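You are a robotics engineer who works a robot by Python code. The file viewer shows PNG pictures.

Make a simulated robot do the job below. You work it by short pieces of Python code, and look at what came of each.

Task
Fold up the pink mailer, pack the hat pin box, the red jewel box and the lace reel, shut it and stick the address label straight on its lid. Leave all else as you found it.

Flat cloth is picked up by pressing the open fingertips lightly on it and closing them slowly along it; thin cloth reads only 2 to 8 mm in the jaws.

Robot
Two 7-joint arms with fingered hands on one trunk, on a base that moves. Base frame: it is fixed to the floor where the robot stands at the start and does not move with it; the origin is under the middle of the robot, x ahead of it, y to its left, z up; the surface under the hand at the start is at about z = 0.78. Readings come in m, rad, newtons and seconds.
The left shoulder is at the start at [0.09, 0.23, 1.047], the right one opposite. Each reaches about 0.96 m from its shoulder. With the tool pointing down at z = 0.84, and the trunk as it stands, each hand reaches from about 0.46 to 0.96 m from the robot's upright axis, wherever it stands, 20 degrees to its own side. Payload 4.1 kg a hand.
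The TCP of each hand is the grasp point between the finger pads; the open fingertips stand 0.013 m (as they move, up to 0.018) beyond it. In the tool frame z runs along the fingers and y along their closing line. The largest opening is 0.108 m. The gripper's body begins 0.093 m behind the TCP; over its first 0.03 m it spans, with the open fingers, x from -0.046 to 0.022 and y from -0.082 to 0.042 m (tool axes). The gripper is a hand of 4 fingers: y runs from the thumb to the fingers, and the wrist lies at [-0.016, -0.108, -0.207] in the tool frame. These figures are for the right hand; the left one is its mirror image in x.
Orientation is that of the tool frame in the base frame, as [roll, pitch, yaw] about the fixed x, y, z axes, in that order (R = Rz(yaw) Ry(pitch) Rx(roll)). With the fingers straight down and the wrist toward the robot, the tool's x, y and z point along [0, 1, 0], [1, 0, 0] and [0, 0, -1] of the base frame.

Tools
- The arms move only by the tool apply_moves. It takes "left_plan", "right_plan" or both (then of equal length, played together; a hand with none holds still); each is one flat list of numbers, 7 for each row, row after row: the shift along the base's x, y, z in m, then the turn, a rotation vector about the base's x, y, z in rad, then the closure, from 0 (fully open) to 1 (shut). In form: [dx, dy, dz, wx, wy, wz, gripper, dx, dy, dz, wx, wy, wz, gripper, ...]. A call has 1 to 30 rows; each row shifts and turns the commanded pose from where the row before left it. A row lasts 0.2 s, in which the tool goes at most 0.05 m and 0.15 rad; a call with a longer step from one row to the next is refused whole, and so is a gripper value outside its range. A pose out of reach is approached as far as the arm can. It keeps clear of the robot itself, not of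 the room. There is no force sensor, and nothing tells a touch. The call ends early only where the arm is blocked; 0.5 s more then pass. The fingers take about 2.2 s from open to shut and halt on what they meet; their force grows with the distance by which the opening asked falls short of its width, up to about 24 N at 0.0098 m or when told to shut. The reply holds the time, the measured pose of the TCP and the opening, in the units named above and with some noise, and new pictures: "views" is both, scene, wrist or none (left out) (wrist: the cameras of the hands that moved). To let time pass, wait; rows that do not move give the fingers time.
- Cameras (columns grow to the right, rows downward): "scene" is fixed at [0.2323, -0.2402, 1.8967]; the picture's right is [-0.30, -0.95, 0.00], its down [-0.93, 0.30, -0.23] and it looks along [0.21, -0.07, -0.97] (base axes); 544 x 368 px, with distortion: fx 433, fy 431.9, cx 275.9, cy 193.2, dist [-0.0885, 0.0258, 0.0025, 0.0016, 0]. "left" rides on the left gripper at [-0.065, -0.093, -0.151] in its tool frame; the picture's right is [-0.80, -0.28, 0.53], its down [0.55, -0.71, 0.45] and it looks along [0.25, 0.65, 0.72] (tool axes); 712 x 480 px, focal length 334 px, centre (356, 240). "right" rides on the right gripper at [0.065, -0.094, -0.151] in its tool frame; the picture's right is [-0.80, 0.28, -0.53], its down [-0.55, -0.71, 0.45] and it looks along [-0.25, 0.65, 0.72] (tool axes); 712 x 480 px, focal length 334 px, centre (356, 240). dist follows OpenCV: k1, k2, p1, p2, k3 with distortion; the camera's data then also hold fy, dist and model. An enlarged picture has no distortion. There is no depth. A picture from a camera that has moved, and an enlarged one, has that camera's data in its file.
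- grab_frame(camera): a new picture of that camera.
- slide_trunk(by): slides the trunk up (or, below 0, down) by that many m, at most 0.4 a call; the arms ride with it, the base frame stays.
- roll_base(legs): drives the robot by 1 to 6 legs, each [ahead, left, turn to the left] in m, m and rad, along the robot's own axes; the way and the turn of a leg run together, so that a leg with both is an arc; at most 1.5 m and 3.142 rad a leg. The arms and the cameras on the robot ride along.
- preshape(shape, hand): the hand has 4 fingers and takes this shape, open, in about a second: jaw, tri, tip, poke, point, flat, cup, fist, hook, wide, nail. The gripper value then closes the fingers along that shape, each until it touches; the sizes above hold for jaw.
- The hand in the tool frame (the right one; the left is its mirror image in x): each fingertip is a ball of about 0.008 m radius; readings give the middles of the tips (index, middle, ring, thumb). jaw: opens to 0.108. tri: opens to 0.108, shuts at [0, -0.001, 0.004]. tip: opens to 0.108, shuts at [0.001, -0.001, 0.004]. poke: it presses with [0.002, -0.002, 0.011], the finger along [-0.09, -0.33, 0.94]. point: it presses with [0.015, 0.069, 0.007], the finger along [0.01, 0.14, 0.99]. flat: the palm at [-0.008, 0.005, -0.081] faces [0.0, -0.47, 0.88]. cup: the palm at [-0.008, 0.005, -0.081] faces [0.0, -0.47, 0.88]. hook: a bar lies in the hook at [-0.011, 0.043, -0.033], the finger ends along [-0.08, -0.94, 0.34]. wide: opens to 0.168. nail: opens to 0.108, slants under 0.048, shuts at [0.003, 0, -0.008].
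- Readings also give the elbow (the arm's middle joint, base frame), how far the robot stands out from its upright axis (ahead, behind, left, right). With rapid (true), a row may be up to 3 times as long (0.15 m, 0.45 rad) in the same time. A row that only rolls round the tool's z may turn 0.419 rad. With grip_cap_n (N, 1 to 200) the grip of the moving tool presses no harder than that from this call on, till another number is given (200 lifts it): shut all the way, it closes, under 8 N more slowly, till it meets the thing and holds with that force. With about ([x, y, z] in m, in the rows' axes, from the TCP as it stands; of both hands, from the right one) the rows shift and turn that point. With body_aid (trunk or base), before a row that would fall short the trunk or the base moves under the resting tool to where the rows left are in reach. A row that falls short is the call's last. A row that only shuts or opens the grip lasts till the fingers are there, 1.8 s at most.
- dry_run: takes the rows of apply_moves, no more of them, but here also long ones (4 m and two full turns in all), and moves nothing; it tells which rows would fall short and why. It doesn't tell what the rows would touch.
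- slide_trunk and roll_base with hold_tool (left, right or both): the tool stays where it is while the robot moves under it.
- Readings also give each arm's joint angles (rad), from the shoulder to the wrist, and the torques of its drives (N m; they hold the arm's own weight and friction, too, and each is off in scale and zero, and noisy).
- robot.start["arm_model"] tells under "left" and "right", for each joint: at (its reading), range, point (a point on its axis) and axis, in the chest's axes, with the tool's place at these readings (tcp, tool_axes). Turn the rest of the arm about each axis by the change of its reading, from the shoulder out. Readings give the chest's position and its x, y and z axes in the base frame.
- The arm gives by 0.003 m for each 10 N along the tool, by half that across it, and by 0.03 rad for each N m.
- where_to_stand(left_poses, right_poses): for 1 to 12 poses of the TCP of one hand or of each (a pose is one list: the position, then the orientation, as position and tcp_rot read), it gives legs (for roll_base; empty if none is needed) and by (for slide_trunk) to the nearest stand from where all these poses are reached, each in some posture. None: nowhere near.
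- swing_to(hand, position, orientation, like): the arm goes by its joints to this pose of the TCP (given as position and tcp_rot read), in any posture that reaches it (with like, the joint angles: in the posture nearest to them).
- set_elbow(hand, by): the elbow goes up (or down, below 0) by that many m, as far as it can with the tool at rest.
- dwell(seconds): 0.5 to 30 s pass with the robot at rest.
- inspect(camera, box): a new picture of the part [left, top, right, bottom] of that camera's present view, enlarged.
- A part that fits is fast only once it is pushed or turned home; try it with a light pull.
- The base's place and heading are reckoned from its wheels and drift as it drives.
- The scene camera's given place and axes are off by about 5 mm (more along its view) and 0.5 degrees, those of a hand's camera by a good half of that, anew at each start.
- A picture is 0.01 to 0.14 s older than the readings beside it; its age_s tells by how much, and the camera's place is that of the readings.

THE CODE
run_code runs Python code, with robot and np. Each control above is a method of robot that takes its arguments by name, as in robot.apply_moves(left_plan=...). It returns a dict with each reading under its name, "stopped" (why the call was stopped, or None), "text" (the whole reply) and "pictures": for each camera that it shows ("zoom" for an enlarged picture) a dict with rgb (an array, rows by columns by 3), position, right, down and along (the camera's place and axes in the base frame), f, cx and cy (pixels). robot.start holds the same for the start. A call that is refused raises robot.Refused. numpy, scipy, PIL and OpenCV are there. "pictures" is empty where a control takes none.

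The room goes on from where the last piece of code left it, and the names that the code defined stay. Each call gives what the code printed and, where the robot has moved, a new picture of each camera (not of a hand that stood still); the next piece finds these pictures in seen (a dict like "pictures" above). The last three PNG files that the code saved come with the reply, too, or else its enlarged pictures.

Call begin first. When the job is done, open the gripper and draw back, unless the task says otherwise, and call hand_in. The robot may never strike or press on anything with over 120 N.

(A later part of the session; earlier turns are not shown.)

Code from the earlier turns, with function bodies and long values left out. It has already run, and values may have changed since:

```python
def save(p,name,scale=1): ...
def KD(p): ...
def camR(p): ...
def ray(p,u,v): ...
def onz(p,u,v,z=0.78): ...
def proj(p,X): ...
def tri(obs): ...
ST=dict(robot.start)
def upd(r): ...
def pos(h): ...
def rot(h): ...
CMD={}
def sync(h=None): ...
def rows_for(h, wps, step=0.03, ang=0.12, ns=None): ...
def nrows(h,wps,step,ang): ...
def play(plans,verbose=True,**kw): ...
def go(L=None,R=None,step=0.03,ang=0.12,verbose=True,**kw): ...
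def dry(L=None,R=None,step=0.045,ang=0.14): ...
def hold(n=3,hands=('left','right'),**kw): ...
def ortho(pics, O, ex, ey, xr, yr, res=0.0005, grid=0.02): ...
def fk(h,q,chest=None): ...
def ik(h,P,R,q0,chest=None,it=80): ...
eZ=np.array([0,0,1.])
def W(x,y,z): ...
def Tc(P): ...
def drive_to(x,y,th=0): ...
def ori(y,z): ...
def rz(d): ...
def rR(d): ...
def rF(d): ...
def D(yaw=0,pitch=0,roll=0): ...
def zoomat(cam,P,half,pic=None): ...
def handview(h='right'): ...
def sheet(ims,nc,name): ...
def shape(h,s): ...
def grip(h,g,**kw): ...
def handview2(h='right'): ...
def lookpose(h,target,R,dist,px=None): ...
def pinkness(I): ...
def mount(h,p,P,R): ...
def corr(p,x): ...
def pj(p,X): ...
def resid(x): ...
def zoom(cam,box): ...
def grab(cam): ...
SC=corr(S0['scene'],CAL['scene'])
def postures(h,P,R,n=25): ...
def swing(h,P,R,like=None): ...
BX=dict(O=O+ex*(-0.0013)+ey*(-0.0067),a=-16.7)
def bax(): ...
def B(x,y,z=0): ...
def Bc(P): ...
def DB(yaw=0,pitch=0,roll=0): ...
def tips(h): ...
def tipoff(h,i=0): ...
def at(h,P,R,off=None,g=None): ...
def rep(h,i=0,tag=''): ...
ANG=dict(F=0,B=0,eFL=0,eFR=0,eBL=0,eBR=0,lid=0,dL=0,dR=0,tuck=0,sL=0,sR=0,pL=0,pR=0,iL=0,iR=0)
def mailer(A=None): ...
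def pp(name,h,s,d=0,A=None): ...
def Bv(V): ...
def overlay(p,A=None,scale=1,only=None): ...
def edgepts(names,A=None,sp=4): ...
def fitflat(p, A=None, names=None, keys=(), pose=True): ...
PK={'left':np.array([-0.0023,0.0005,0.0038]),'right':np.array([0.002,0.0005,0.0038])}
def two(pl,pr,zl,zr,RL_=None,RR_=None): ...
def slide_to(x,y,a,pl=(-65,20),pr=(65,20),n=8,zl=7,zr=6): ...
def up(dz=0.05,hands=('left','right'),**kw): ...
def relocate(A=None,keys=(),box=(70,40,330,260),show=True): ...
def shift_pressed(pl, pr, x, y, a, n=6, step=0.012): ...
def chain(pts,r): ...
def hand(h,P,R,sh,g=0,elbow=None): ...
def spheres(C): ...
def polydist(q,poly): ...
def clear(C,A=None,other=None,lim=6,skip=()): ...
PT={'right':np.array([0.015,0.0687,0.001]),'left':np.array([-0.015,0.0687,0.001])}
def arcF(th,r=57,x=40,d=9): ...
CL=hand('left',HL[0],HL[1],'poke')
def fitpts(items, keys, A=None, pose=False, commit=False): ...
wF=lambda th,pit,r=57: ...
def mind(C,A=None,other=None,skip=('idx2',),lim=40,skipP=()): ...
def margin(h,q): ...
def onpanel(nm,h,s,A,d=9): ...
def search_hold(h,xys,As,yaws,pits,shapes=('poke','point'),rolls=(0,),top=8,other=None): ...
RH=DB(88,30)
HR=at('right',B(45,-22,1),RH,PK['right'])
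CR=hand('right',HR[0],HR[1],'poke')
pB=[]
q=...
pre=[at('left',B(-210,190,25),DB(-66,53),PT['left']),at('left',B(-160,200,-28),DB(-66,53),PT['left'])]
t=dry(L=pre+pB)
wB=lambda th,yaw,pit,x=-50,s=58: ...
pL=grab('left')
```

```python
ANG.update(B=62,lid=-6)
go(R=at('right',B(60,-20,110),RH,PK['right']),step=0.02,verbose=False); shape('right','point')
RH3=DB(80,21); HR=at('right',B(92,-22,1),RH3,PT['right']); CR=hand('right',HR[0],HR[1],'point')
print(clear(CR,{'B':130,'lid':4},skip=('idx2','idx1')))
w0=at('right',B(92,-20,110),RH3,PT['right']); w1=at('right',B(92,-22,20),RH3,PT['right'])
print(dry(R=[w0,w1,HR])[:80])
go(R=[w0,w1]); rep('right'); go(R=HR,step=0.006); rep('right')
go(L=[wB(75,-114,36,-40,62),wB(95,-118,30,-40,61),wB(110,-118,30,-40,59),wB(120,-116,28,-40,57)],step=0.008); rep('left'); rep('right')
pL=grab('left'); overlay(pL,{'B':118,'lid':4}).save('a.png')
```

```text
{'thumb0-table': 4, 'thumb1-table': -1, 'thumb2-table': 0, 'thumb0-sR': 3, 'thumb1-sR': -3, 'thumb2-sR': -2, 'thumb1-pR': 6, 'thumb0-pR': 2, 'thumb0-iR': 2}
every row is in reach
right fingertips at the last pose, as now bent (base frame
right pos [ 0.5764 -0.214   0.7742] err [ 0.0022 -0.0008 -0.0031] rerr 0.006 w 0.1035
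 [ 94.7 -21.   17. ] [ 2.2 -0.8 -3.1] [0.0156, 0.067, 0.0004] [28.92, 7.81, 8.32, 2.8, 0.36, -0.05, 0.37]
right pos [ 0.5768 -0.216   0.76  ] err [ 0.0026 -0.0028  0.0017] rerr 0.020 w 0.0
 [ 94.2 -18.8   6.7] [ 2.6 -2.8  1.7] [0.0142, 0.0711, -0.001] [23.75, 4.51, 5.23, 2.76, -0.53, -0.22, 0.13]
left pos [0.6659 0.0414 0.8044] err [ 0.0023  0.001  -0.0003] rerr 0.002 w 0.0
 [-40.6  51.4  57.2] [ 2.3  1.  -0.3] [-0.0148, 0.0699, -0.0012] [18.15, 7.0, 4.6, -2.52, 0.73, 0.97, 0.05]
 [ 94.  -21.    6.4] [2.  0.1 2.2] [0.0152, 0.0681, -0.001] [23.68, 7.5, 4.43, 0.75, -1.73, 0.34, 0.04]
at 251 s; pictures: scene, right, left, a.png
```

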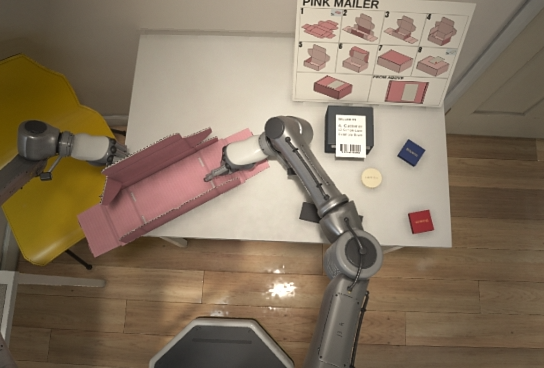

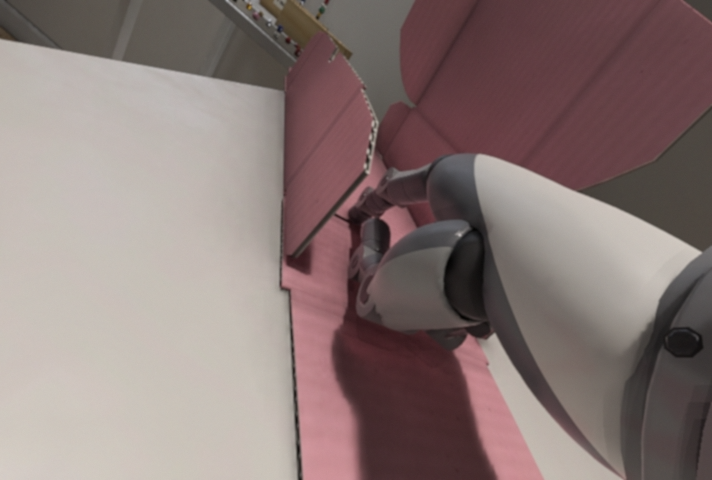

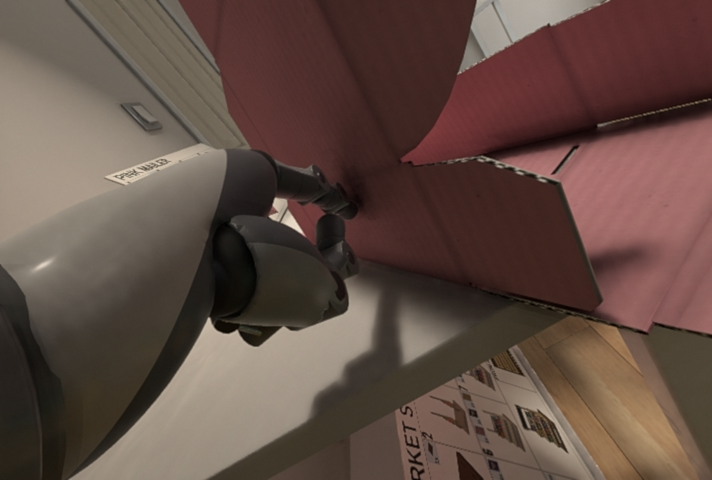

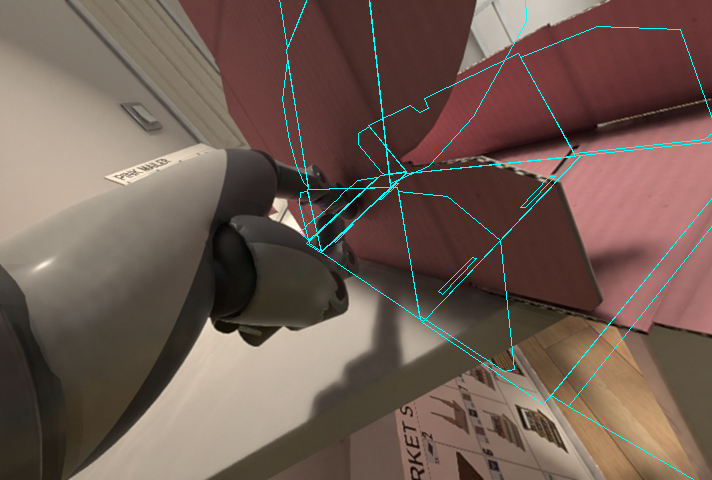

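```python
BX['a']=32; BX['O']=W(-0.14,0.555,0.781)
A_=relocate({'B':95,'lid':2},keys=('B','lid'),box=(50,90,310,280)); print(Bc(tips('left')[0]),Bc(tips('right')[0]))
CR=hand('right',pos('right'),rot('right'),'point')
for yaw in (-115,-125,-135):
  for pit in (15,28):
    out=[]
    for th in (92,110,130):
        w=wB(th,yaw,pit,45,58); q,e,pts=ik('left',w[0],w[1],ST['left_joint angles'],it=50)
        out.append((mind(hand('left',w[0],w[1],'point'),{'B':th,'lid':0},CR,skip=('idx2','idx1')),round(margin('left',q),2),round(float(e),3)))
    print(yaw,pit,out)
```

```text
box at [-0.1426  0.5496  0.781 ] 30.4 {}
[-31.8  71.1  57.2] [ 94.1 -15.6   6.4]
-115 15 [((13, 'idx0-lid'), 0.93, 0.0), ((22, 'idx0-lid'), 0.99, 0.0), ((28, 'idx0-B'), 0.97, 0.0)]
-115 28 [((16, 'idx0-lid'), 0.88, 0.0), ((22, 'idx0-B'), 1.0, 0.0), ((23, 'thumb1-B'), 1.02, 0.0)]
-125 15 [((17, 'idx0-lid'), 0.62, 0.0), ((25, 'idx0-lid'), 0.76, 0.0), ((31, 'idx0-B'), 0.87, 0.0)]
-125 28 [((20, 'idx0-lid'), 0.47, 0.0), ((26, 'idx0-B'), 0.66, 0.0), ((29, 'thumb2-B'), 0.79, 0.0)]
-135 15 [((19, 'idx0-lid'), 0.02, 0.061), ((27, 'idx0-lid'), 0.37, 0.0), ((33, 'idx0-B'), 0.57, 0.0)]
-135 28 [((24, 'idx0-lid'), 0.02, 0.12), ((29, 'idx0-B'), 0.02, 0.062), ((32, 'idx0-B'), 0.33, 0.0)]
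at 251 s; pictures: a.png
```

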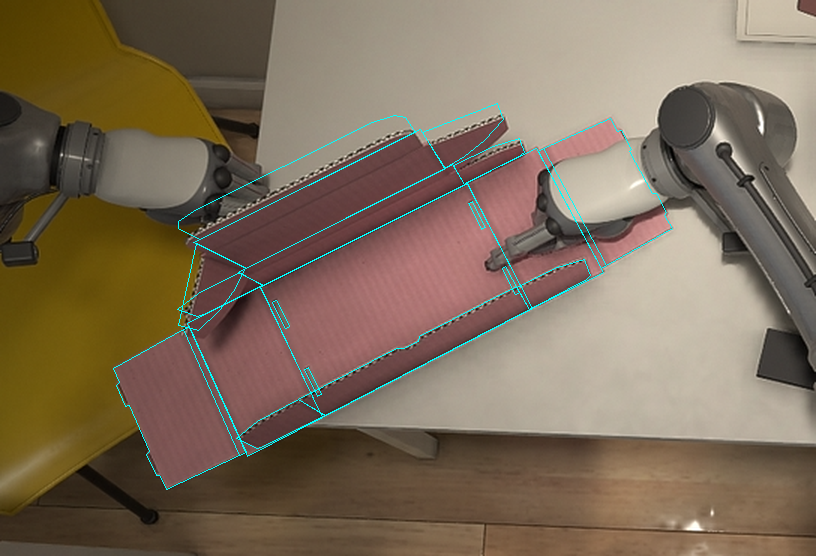

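```python
go(L=[wB(80,-118,30,-32,58),wB(72,-118,32,0,58),wB(74,-118,32,55,58)],step=0.012,verbose=False)
relocate({'B':76,'lid':-2},box=(50,90,310,280),show=False)
go(L=[wB(90,-120,26,55,58),wB(105,-120,24,55,58),wB(120,-120,20,55,57)],step=0.008); rep('left'); rep('right')
A_=relocate({'B':117,'lid':4},box=(50,90,310,280))
pL=grab('left'); overlay(pL,A_).save('b.png')
```

```text
box at [-0.1438  0.5511  0.781 ] 30.59 {}
left pos [ 0.6625 -0.0415  0.8143] err [0.0017 0.0007 0.0008] rerr 0.009 w 0.104
 [53.6 51.8 56. ] [1.7 0.7 0.8] [-0.0151, 0.0672, 0.0002] [19.32, 5.9, 5.35, -2.12, 0.71, 1.49, 0.1]
 [ 95.5 -18.3   6.2] [ 2.6 -0.8  2.7] [0.016, 0.0675, -0.0002] [22.7, 7.41, 3.92, 0.78, -2.08, 0.36, 0.03]
box at [-0.1431  0.5506  0.781 ] 30.61 {}
at 256 s; pictures: scene, left, a.png, b.png
```

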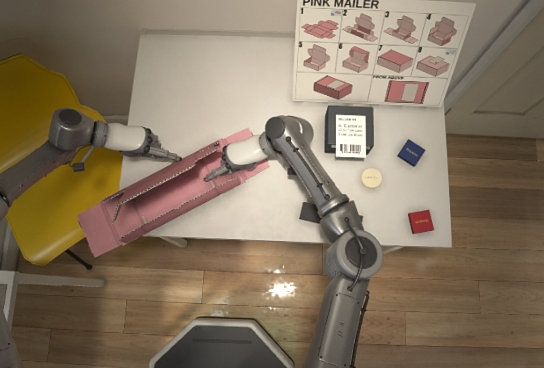

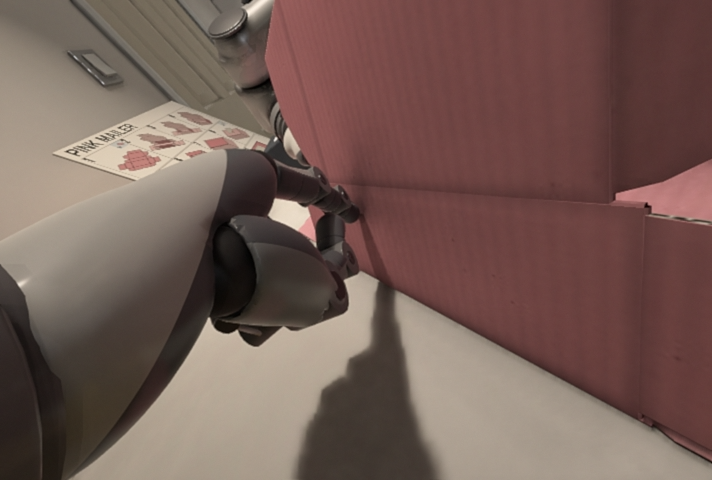

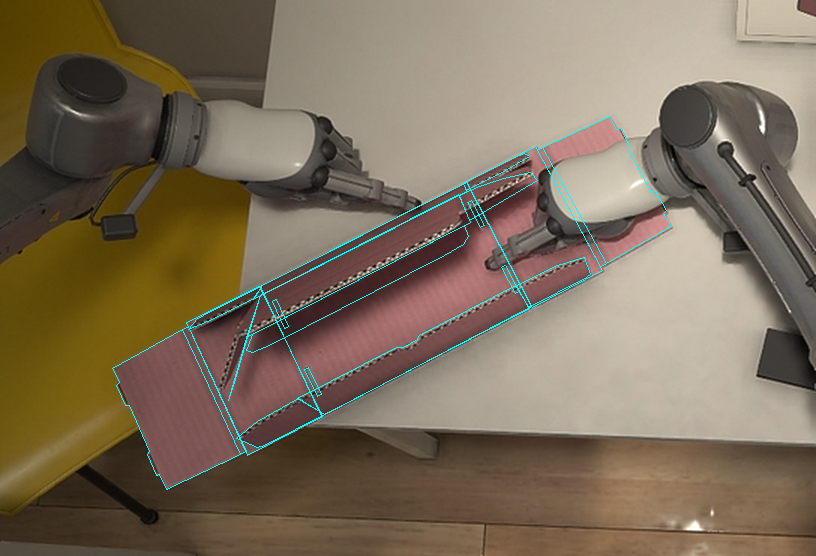

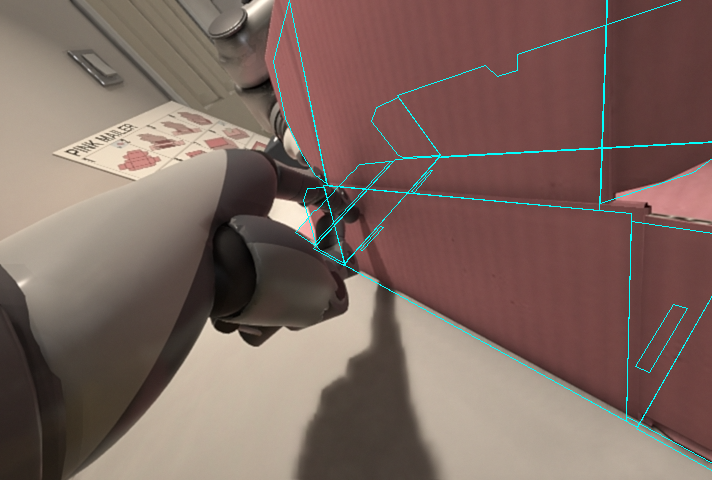

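```python
go(L=[wB(128,-120,18,55,57),wB(136,-120,16,55,57)],step=0.006); rep('left'); rep('right'); hold(3,verbose=False)
z1=zoom('scene',(50,90,310,280)); I1=overlay(z1,{'B':128,'lid':4},1.3)
go(L=[wB(120,-120,20,55,57),wB(100,-120,24,55,57),wB(85,-120,26,55,57),wB(70,-118,30,55,50)],step=0.008); robot.dwell(seconds=1)
z2=zoom('scene',(50,90,310,280)); I2=overlay(z2,{'B':90,'lid':0},1.3)
sheet([I1,I2],2,'a.png')
pL=grab('left'); overlay(pL,{'B':90,'lid':0}).save('b.png')
```

```text
left pos [ 0.6485 -0.0441  0.8103] err [ 0.0018 -0.0002  0.    ] rerr 0.006 w 0.104
 [54.2 37.4 47.9] [ 1.8 -0.2  0. ] [-0.0151, 0.0672, 0.0002] [18.51, 4.98, 5.46, -1.68, 0.59, 1.21, -0.04]
 [ 94.5 -17.4   5.5] [ 2.6 -0.3  2.3] [0.016, 0.0675, -0.0002] [23.21, 7.71, 4.14, 0.41, -1.94, 0.32, 0.03]
left pos [ 0.7043 -0.037   0.7925] err [ 0.0022  0.0006 -0.0001] rerr 0.006 w 0.0
at 262 s; pictures: scene, right, left, a.png, b.png
```

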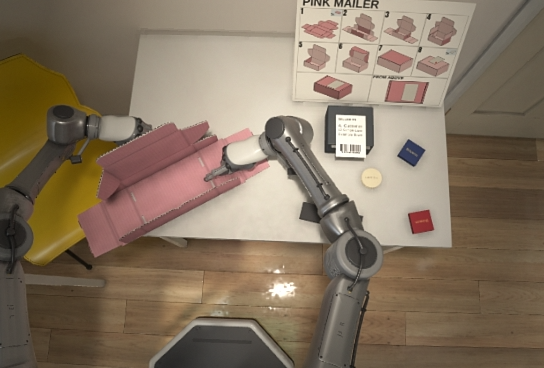

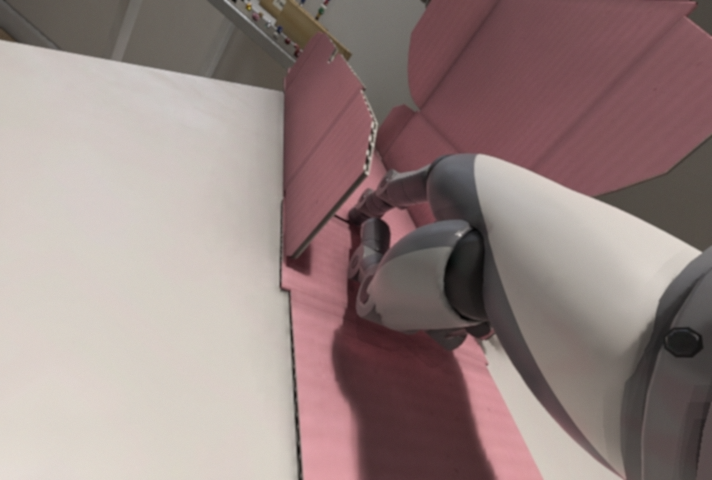

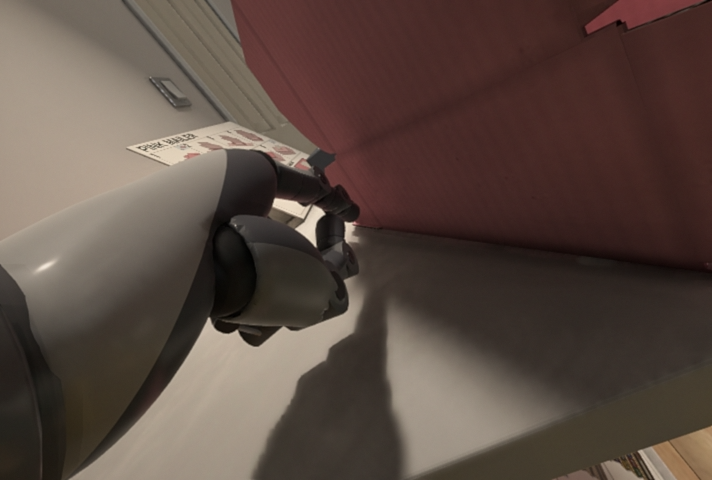

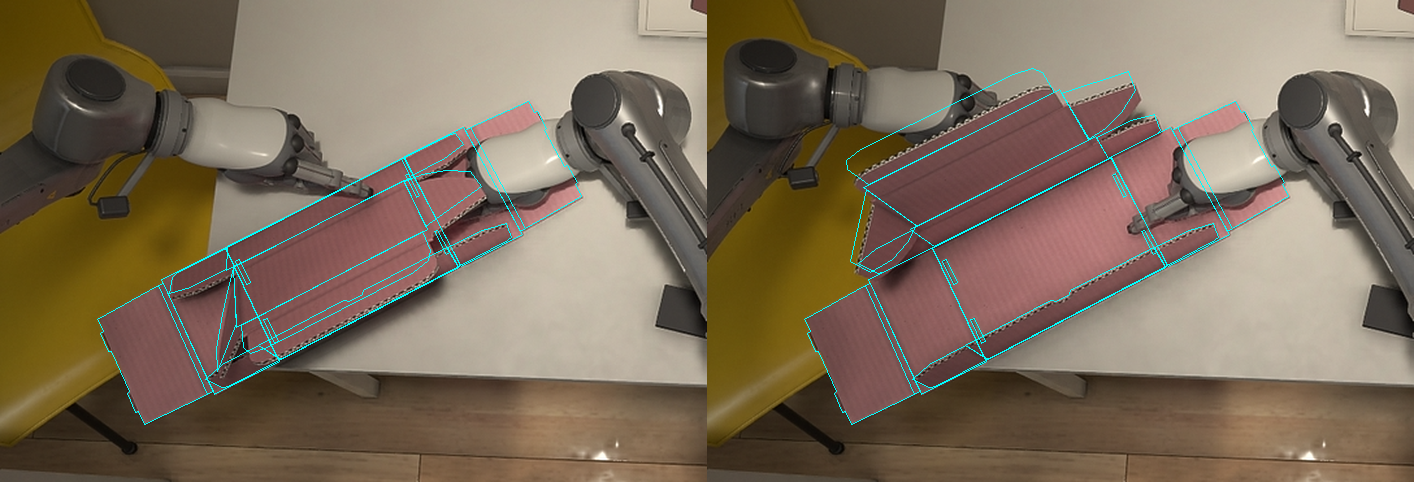

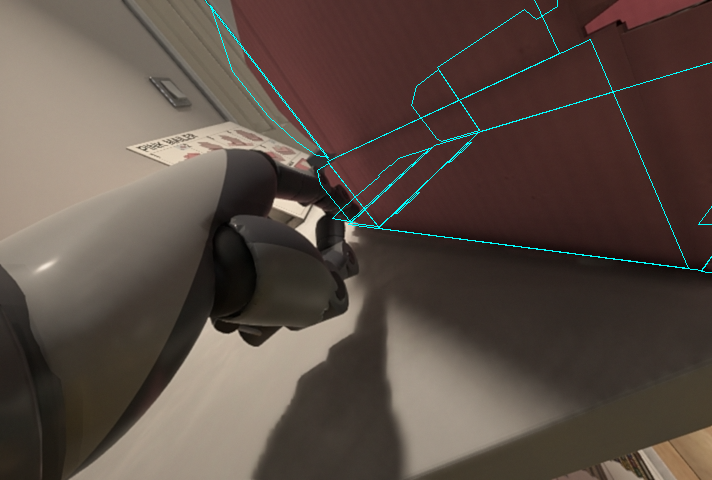

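```python
ANG.update(B=94,lid=0,dL=48)
go(L=[at('left',B(0,125,70),DB(-118,30),PT['left']),at('left',B(-200,125,70),DB(-105,30),PT['left'])],step=0.03)
go(R=at('right',B(100,-15,120),DB(75,21),PT['right']),step=0.02,verbose=False); shape('right','poke')
RH=DB(65,15); HR=at('right',B(-5,-5,2),RH,PK['right']); CR=hand('right',HR[0],HR[1],'poke'); print(clear(CR,skip=('idx2','idx1'),lim=12))
w0=at('right',B(0,-10,120),RH,PK['right']); print(clear(hand('right',w0[0],w0[1],'poke'),lim=12))
def earpath(h,ear,steps,sh='point',z=32,t=52):
    off=(PT if sh=='point' else PK)[h]; out=[]; q=ST[h+'_joint angles']
    for th,yaw,pit in steps:
        w=at(h,onpanel(ear,z,t,{ear:th}),DB(yaw,pit),off); out.append(w); q,e,_=ik(h,w[0],w[1],q,it=40)
        print(th,Bc(onpanel(ear,z,t,{ear:th})),round(margin(h,q),2),round(float(e),3),clear(hand(h,w[0],w[1],sh),{ear:max(th,0)},CR if h=='left' else CL,skip=(('idx2',ear),)))
    return out
pe=earpath('left','eBL',[(-12,-108,28),(0,-108,28),(25,-108,28),(50,-104,28),(75,-98,26),(100,-90,24),(124,-85,22)])
```

```text
left pos [0.6748 0.2232 0.819 ] err [ 0.0029 -0.0012  0.0015] rerr 0.005 w 0.0
{}
{}
-12 [-153.5   86.8   34.5] 1.01 0.0 {}
0 [-156.5   76.2   33.7] 1.01 0.0 {'idx1-eBL': 3}
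25 [-155.4   53.5   32.2] 1.06 0.0 {'idx1-eBL': 6}
50 [-144.8   33.3   30.7] 0.98 0.0 {}
75 [-126.7   19.5   29.8] 0.83 0.0 {}
100 [-104.3   14.6   29.4] 0.69 0.0 {}
124 [-82.9  19.2  29.8] 0.63 0.0 {'idx1-eBL': 5}
at 268 s; pictures: scene, right, left
```

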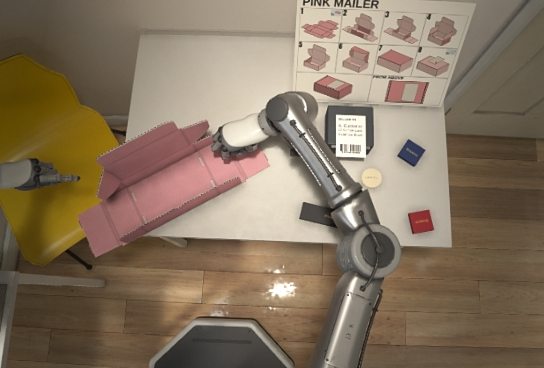

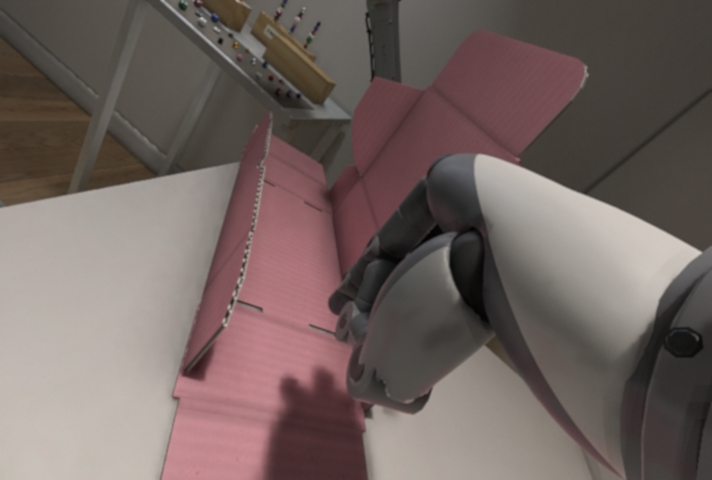

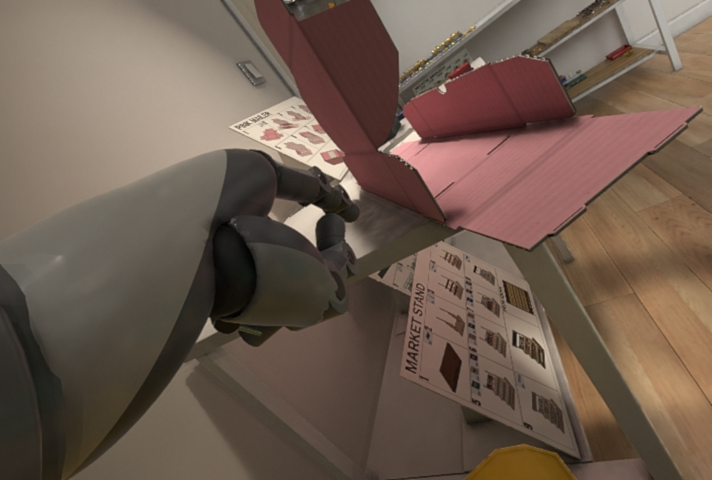

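```python
pe=earpath('left','eBL',[(-14,-108,28),(0,-108,28),(25,-108,28),(50,-104,28),(75,-98,26),(100,-90,24),(124,-86,22)],t=47,z=30)
go(R=[w0,at('right',B(-5,-5,22),RH,PK['right'])]); go(R=HR,step=0.006); rep('right')
print(dry(L=pe)[:60])
go(L=[at('left',B(-175,105,40),DB(-108,28),PT['left']),pe[0]],step=0.02); go(L=pe[1:5],step=0.007); rep('left')
I1=overlay(grab('left'),{'eBL':72},only=['eBL','base','B'])
go(L=pe[5:],step=0.007); rep('left'); hold(2,verbose=False)
I2=overlay(grab('left'),{'eBL':122},only=['eBL','base','B'])
go(L=at('left',B(-150,10,45),DB(-88,22),PT['left']),step=0.012)
I3=overlay(grab('left'),{'eBL':85},only=['eBL','base','B']); I4=overlay(grab('right'),{'eBL':85},only=['eBL','base','B'])
sheet([I1,I2,I3,I4],2,'a.png')
```

```text
-14 [-147.9   87.5   32.5] 1.01 0.0 {}
0 [-151.5   76.4   31.8] 1.02 0.0 {'idx1-eBL': 3}
25 [-150.9   55.7   30.3] 1.06 0.0 {'idx1-eBL': 6}
50 [-141.6   37.3   29. ] 1.0 0.0 {}
75 [-125.4   24.4   28.1] 0.85 0.0 {}
100 [-105.2   19.7   27.8] 0.7 0.0 {}
124 [-85.7  23.5  28.1] 0.66 0.0 {'idx1-eBL': 5}
right pos [ 0.5641 -0.0526  0.8043] err [ 0.0021 -0.0008 -0.0022] rerr 0.004 w 0.0001
right pos [ 0.5646 -0.0513  0.7927] err [0.0026 0.0005 0.0062] rerr 0.006 w 0.0001
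 [-2.1 -4.5  9.7] [2.6 0.5 6.2] [0.0027, -0.0025, 0.0014] [18.81, 4.47, 3.29, -0.17, -1.17, -0.86, -0.01]
every row is in reach
left fingertips at the last pose, as n
left pos [0.6487 0.1649 0.782 ] err [ 0.0009 -0.0015 -0.0002] rerr 0.005 w 0.0
left pos [0.5807 0.1367 0.78  ] err [0.0013 0.     0.0001] rerr 0.003 w 0.0
 [-125.5   21.3   32.2] [1.3 0.  0.1] [-0.0192, 0.0707, -0.0025] [12.68, 7.44, 6.49, 0.08, 0.21, 0.74, 0.16]
left pos [0.5741 0.0996 0.7842] err [ 0.0021 -0.0009 -0.    ] rerr 0.010 w 0.0
 [-85.2  25.2  30. ] [ 2.1 -0.9 -0. ] [-0.0148, 0.0688, -0.0011] [12.31, 10.47, 7.5, 1.03, -0.34, 0.82, 0.08]
left pos [0.551  0.1606 0.8006] err [ 0.0019 -0.0006 -0.0006] rerr 0.003 w 0.0
at 281 s; pictures: scene, right, left, a.png
```

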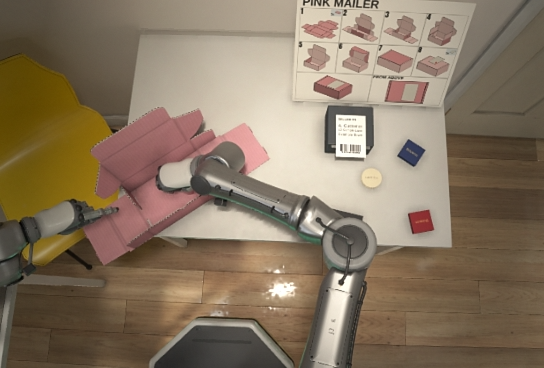

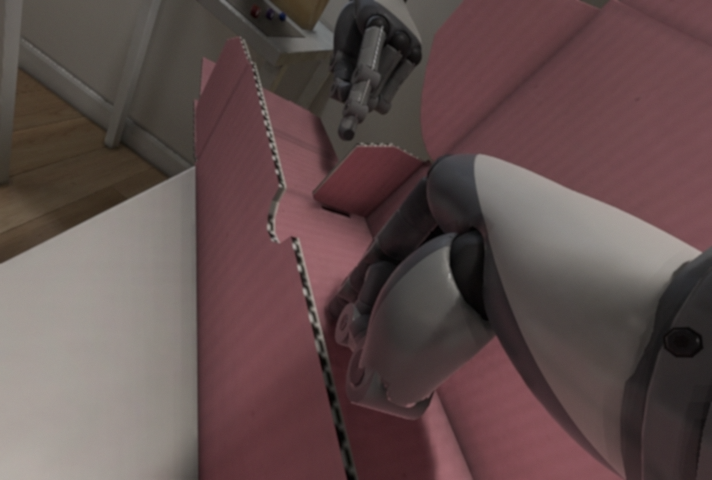

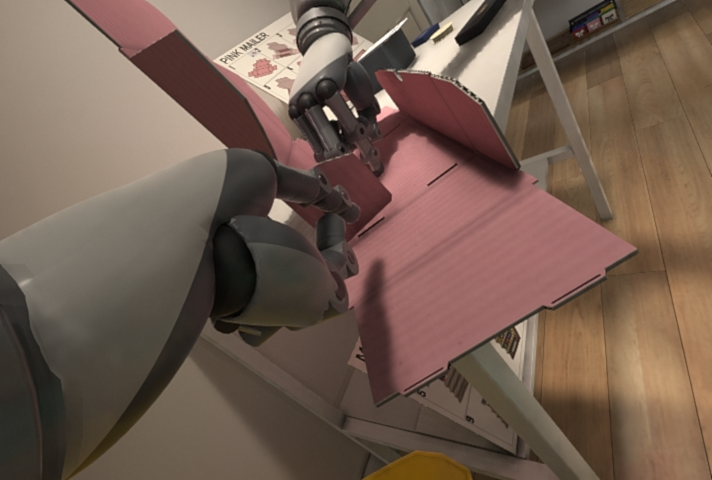

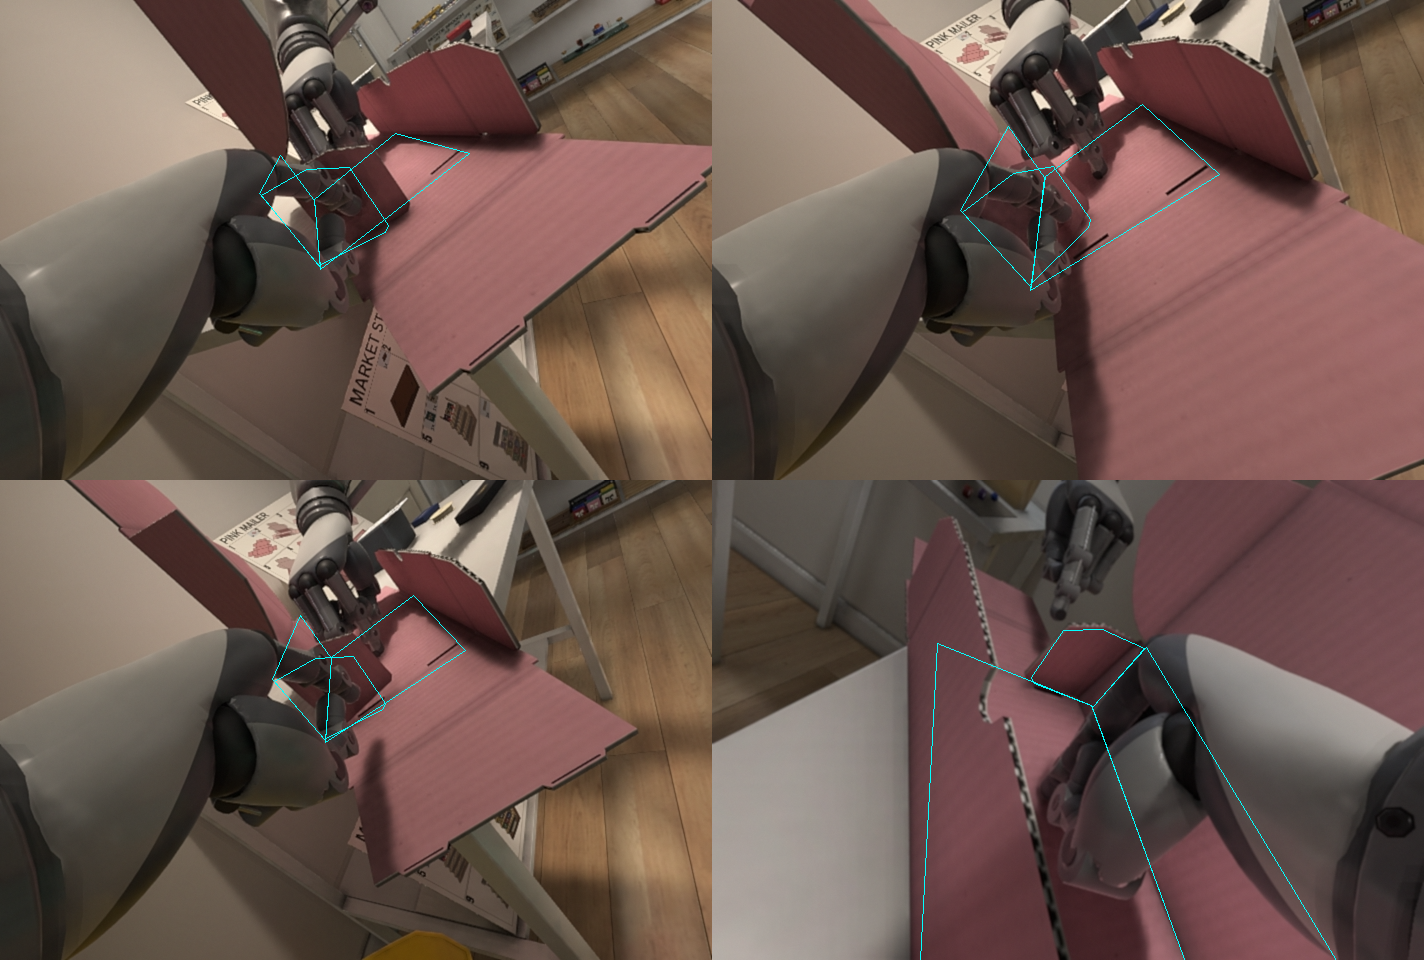

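```python
ANG['eBL']=100
relocate(box=(50,90,310,280),show=False)
zz=zoomat('scene',B(-100,0,30),50,SC); overlay(zz,scale=1.5).save('a.png')
zl=zoomat('left',B(-100,10,30),110); overlay(zl).save('b.png')
zr=zoomat('right',B(-100,30,30),90); overlay(zr).save('c.png')
```

```text
box at [-0.1384  0.5527  0.781 ] 37.86 {}
at 281 s; pictures: a.png, b.png, c.png
```

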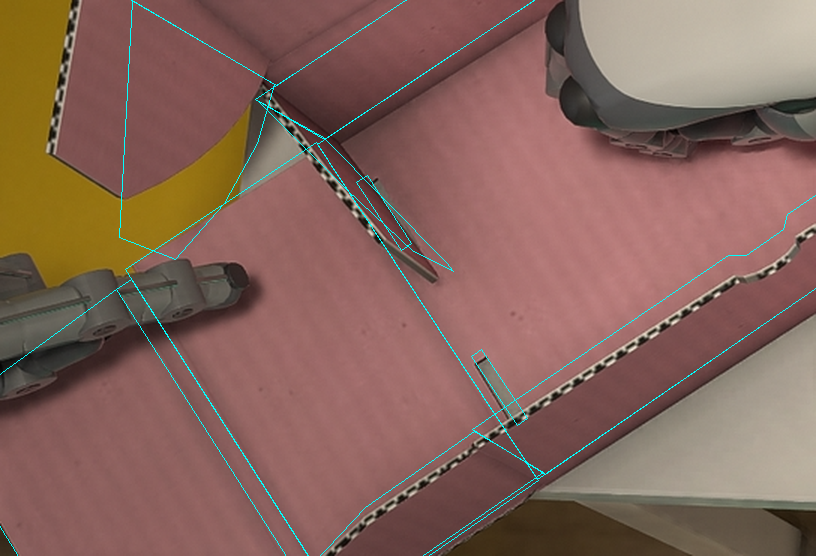

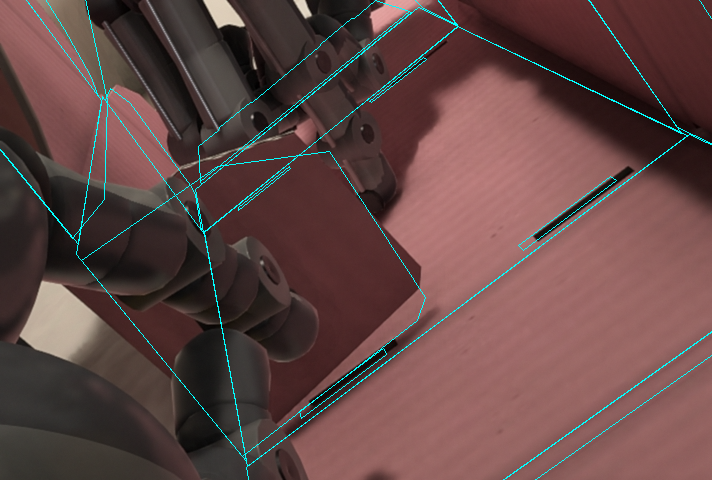

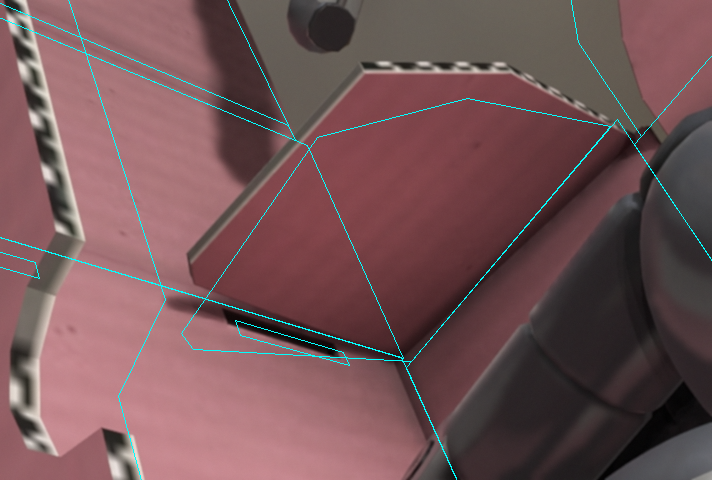

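```python
s15=lambda u,v:np.array([(u+0.5)/1.5-0.5,(v+0.5)/1.5-0.5])
items=[(zz,'base',(-101.5,69.5-22),s15(481,360)),(zz,'eBL',(6,65),s15(435,280)),(zz,'eBL',(54,65),s15(383,243)),(zz,'dL',(105,64),s15(51,152)),(zz,'dL',(59,64),s15(125,199)),(zz,'F',(-11,72),s15(738,279)),
 (zr,'eBL',(54,65),(362,64)),(zr,'eBL',(68,40),(512,64)),(zr,'eBL',(6,65),(188,256)),(zr,'base',(-105,139),(403,358)),
 (zl,'base',(-101.5,69.5-22),(538,238)),(zl,'base',(-101.5,69.5-50.5),(630,170)),(zl,'eBL',(6,65),(420,268))]
fitpts(items,['B','eBL','dL','lid','F'],pose=True,commit=True); print(Tc(BX['O']),BX['a'])
overlay(zoom('scene',(50,90,310,280)),scale=2).save('a.png')
```

```text
{'B': 84.0, 'eBL': 93.7, 'dL': 46.9, 'lid': -0.6, 'F': 91.6} pose [ 2.6 -4.6 -0.7] res [ -0.   3.  -4.   5.  -6.   2.   0.  -1.  -0.   1.  -0.   0.   2.   3.  -1.   3.  -1.   2. -11.   4.  -3.   2.  -1.  -0.  -0.  -0.]
[-0.1358  0.5481  0.781 ] 37.17718605754044
at 281 s; pictures: a.png
```

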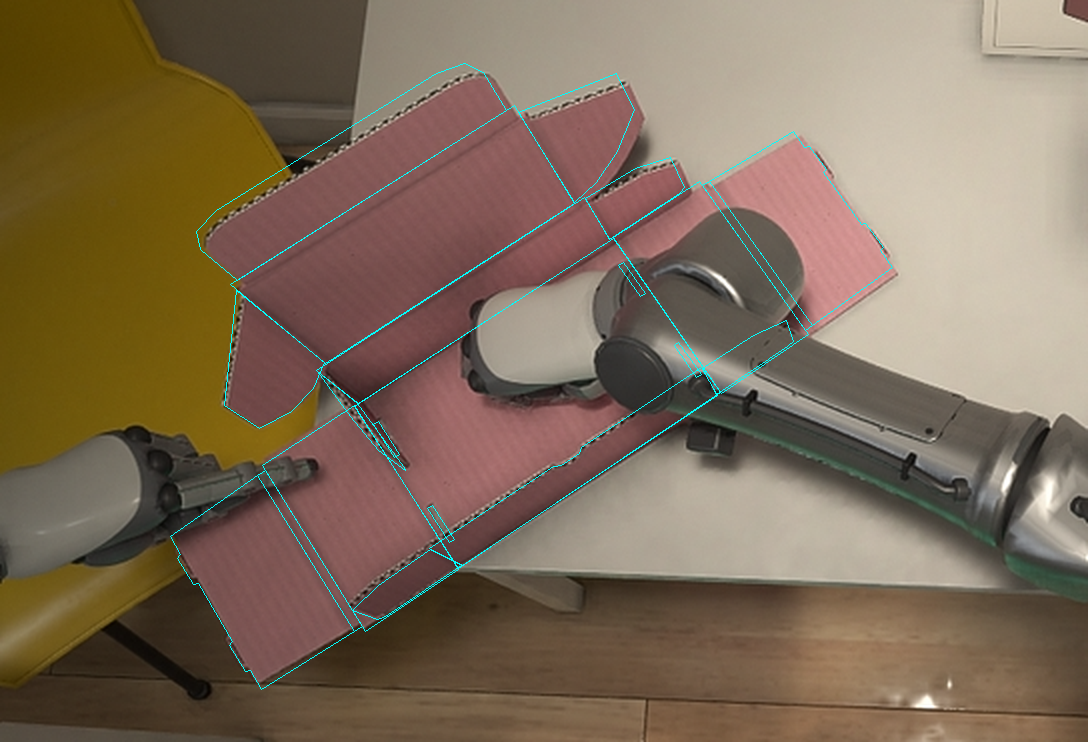

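```python
CR=hand('right',pos('right'),rot('right'),'poke'); print(Bc(tips('right')[0]))
pe=earpath('left','eFL',[(-14,-55,22),(0,-55,22),(25,-60,22),(50,-68,22),(75,-76,22),(100,-84,22),(121,-90,22)],t=47,z=30)
pre=[at('left',B(-200,0,110),DB(-80,22),PT['left']),at('left',B(-195,-110,100),DB(-55,22),PT['left']),at('left',B(-165,-105,40),DB(-55,22),PT['left'])]
for w in pre: print(clear(hand('left',w[0],w[1],'point')))
t=dry(L=pre+pe); print(t[:200])
if t.startswith('every'):
    go(R=(CMD['right'][0]-eZ*0.002,None),verbose=False)
    go(L=pre+pe[:1],step=0.025); go(L=pe[1:5],step=0.007); rep('left')
    I1=overlay(grab('left'),{'eFL':72},only=['eFL','base','F','slot2','slot3'])
    go(L=pe[5:],step=0.007); rep('left'); hold(2,verbose=False)
    I2=overlay(grab('left'),{'eFL':119},only=['eFL','base','F','slot2','slot3'])
    go(L=at('left',B(-150,-15,45),DB(-88,22),PT['left']),step=0.012)
    I3=overlay(grab('left'),{'eFL':88},only=['eFL','base','F','slot2','slot3']); zz=zoomat('scene',B(-100,0,30),50,SC); I4=overlay(zz,{'eFL':88},scale=1.3)
    sheet([I1,I2,I3,I4],2,'a.png')
```

```text
[-8.9  4.7  8. ]
-14 [-147.9  -88.8   31.7] 0.02 0.118 {}
0 [-151.5  -77.7   31.4] 0.02 0.102 {'idx1-eFL': 3}
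25 [-150.9  -57.    30.9] 0.02 0.043 {'idx1-eFL': 5}
50 [-141.6  -38.5   30.3] 0.08 0.0 {}
75 [-125.4  -25.6   30. ] 0.21 0.0 {}
100 [-105.2  -20.8   29.9] 0.31 0.0 {}
121 [-88.  -23.8  29.9] 0.39 0.0 {}
{}
{}
{}
left hand would fall short: row 5, 6, 7 (row 5: joint 4 at its end (1 is at the shoulder); short by 0.018 m and 0.052 rad; another posture of the arm reaches the last pose; with body_aid the robot loo
at 281 s; pictures: scene
```

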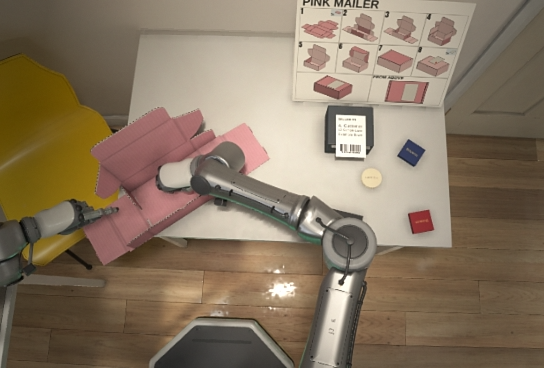

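```python
up(0.015,('right',))
def trunk(by):
    c={h:[CMD[h][0].copy(),CMD[h][1]] for h in CMD}
    r=upd(robot.slide_trunk(by=by,hold_tool='both')); print(r['stopped'],ST['chest position'],[(pos(h)-c[h][0])*1000 for h in c]); sync()
trunk(0.14)
HR=at('right',B(-15,0,0),DB(60,15),PK['right']); CR=hand('right',HR[0],HR[1],'poke')
pe=earpath('left','eFL',[(-14,-68,20),(0,-68,20),(25,-70,20),(50,-74,20),(75,-80,22),(100,-86,22),(121,-90,22)],t=47,z=30)
pre=[at('left',B(-200,0,110),DB(-80,22),PT['left']),at('left',B(-195,-110,100),DB(-70,20),PT['left']),at('left',B(-165,-105,40),DB(-68,20),PT['left'])]
for w in pre: print(clear(hand('left',w[0],w[1],'point')))
t=dry(L=pre+pe); print(t[:200])
if t.startswith('every'):
    go(R=at('right',B(-15,0,20),DB(60,15),PK['right'])); go(R=HR,step=0.006); rep('right')
    go(L=pre+pe[:1],step=0.025); go(L=pe[1:5],step=0.007); rep('left')
    I1=overlay(grab('left'),{'eFL':72},only=['eFL','base','F','slot2','slot3'])
    go(L=pe[5:],step=0.007); rep('left'); hold(2,verbose=False)
    I2=overlay(grab('left'),{'eFL':119},only=['eFL','base','F','slot2','slot3'])
    go(L=at('left',B(-150,-15,45),DB(-88,22),PT['left']),step=0.012)
    I3=overlay(grab('left'),{'eFL':88},only=['eFL','base','F','slot2','slot3']); zz=zoomat('scene',B(-100,0,30),50,SC); I4=overlay(zz,{'eFL':88},scale=1.3)
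    sheet([I1,I2,I3,I4],2,'a.png')
```

```text
None [-0.0522, 0.0746, 1.2266] [array([ 3.8515, -1.1481, -2.2917]), array([ 2.3687, -0.7468, -3.1411])]
-14 [-147.9  -88.8   31.7] 0.21 0.0 {}
0 [-151.5  -77.7   31.4] 0.25 0.0 {'idx1-eFL': 1}
25 [-150.9  -57.    30.9] 0.31 0.0 {'idx1-eFL': 4}
50 [-141.6  -38.5   30.3] 0.38 0.0 {'idx1-eFL': 6}
75 [-125.4  -25.6   30. ] 0.49 0.0 {}
100 [-105.2  -20.8   29.9] 0.56 0.0 {}
121 [-88.  -23.8  29.9] 0.61 0.0 {}
{}
{}
{}
every row is in reach
left fingertips at the last pose, as now bent (base frame): [[0.51, 0.02, 0.813], [0.508, 0.115, 0.842], [0.522, 0.124, 0.848], [0.502, 0.06, 0.828]]
right pos [ 0.5581 -0.0467  0.8045] err [-0.0006  0.0007 -0.    ] rerr 0.001 w 0.0001
right pos [ 0.5594 -0.0461  0.7925] err [0.0007 0.0013 0.008 ] rerr 0.009 w 0.0001
 [-15.5   1.5   9. ] [0.7 1.3 8. ] [0.0014, 0.0005, 0.0027] [17.7, 3.97, 2.33, -0.05, -1.33, -0.52, -0.06]
left pos [0.4008 0.1144 0.7922] err [-0.0028 -0.0006  0.002 ] rerr 0.006 w 0.0
left pos [0.4829 0.1169 0.7887] err [-0.0012  0.0007  0.0025] rerr 0.005 w 0.0
 [-125.8  -25.2   35.1] [-1.2  0.7  2.5] [-0.0137, 0.0705, -0.0013] [6.61, 10.75, 6.02, 4.77, -0.62, 0.84, 0.16]
left pos [0.5055 0.0826 0.7883] err [-0.0027 -0.0002  0.0022] rerr 0.006 w 0.104
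 [-90.1 -26.3  32.3] [-2.7 -0.2  2.2] [-0.0149, 0.0674, 0.0] [9.24, 10.28, 6.15, 3.85, -0.48, 1.1, 0.1]
left pos [0.4944 0.1466 0.804 ] err [-0.0016  0.0022  0.0028] rerr 0.003 w 0.0
at 299 s; pictures: scene, right, left, a.png
```

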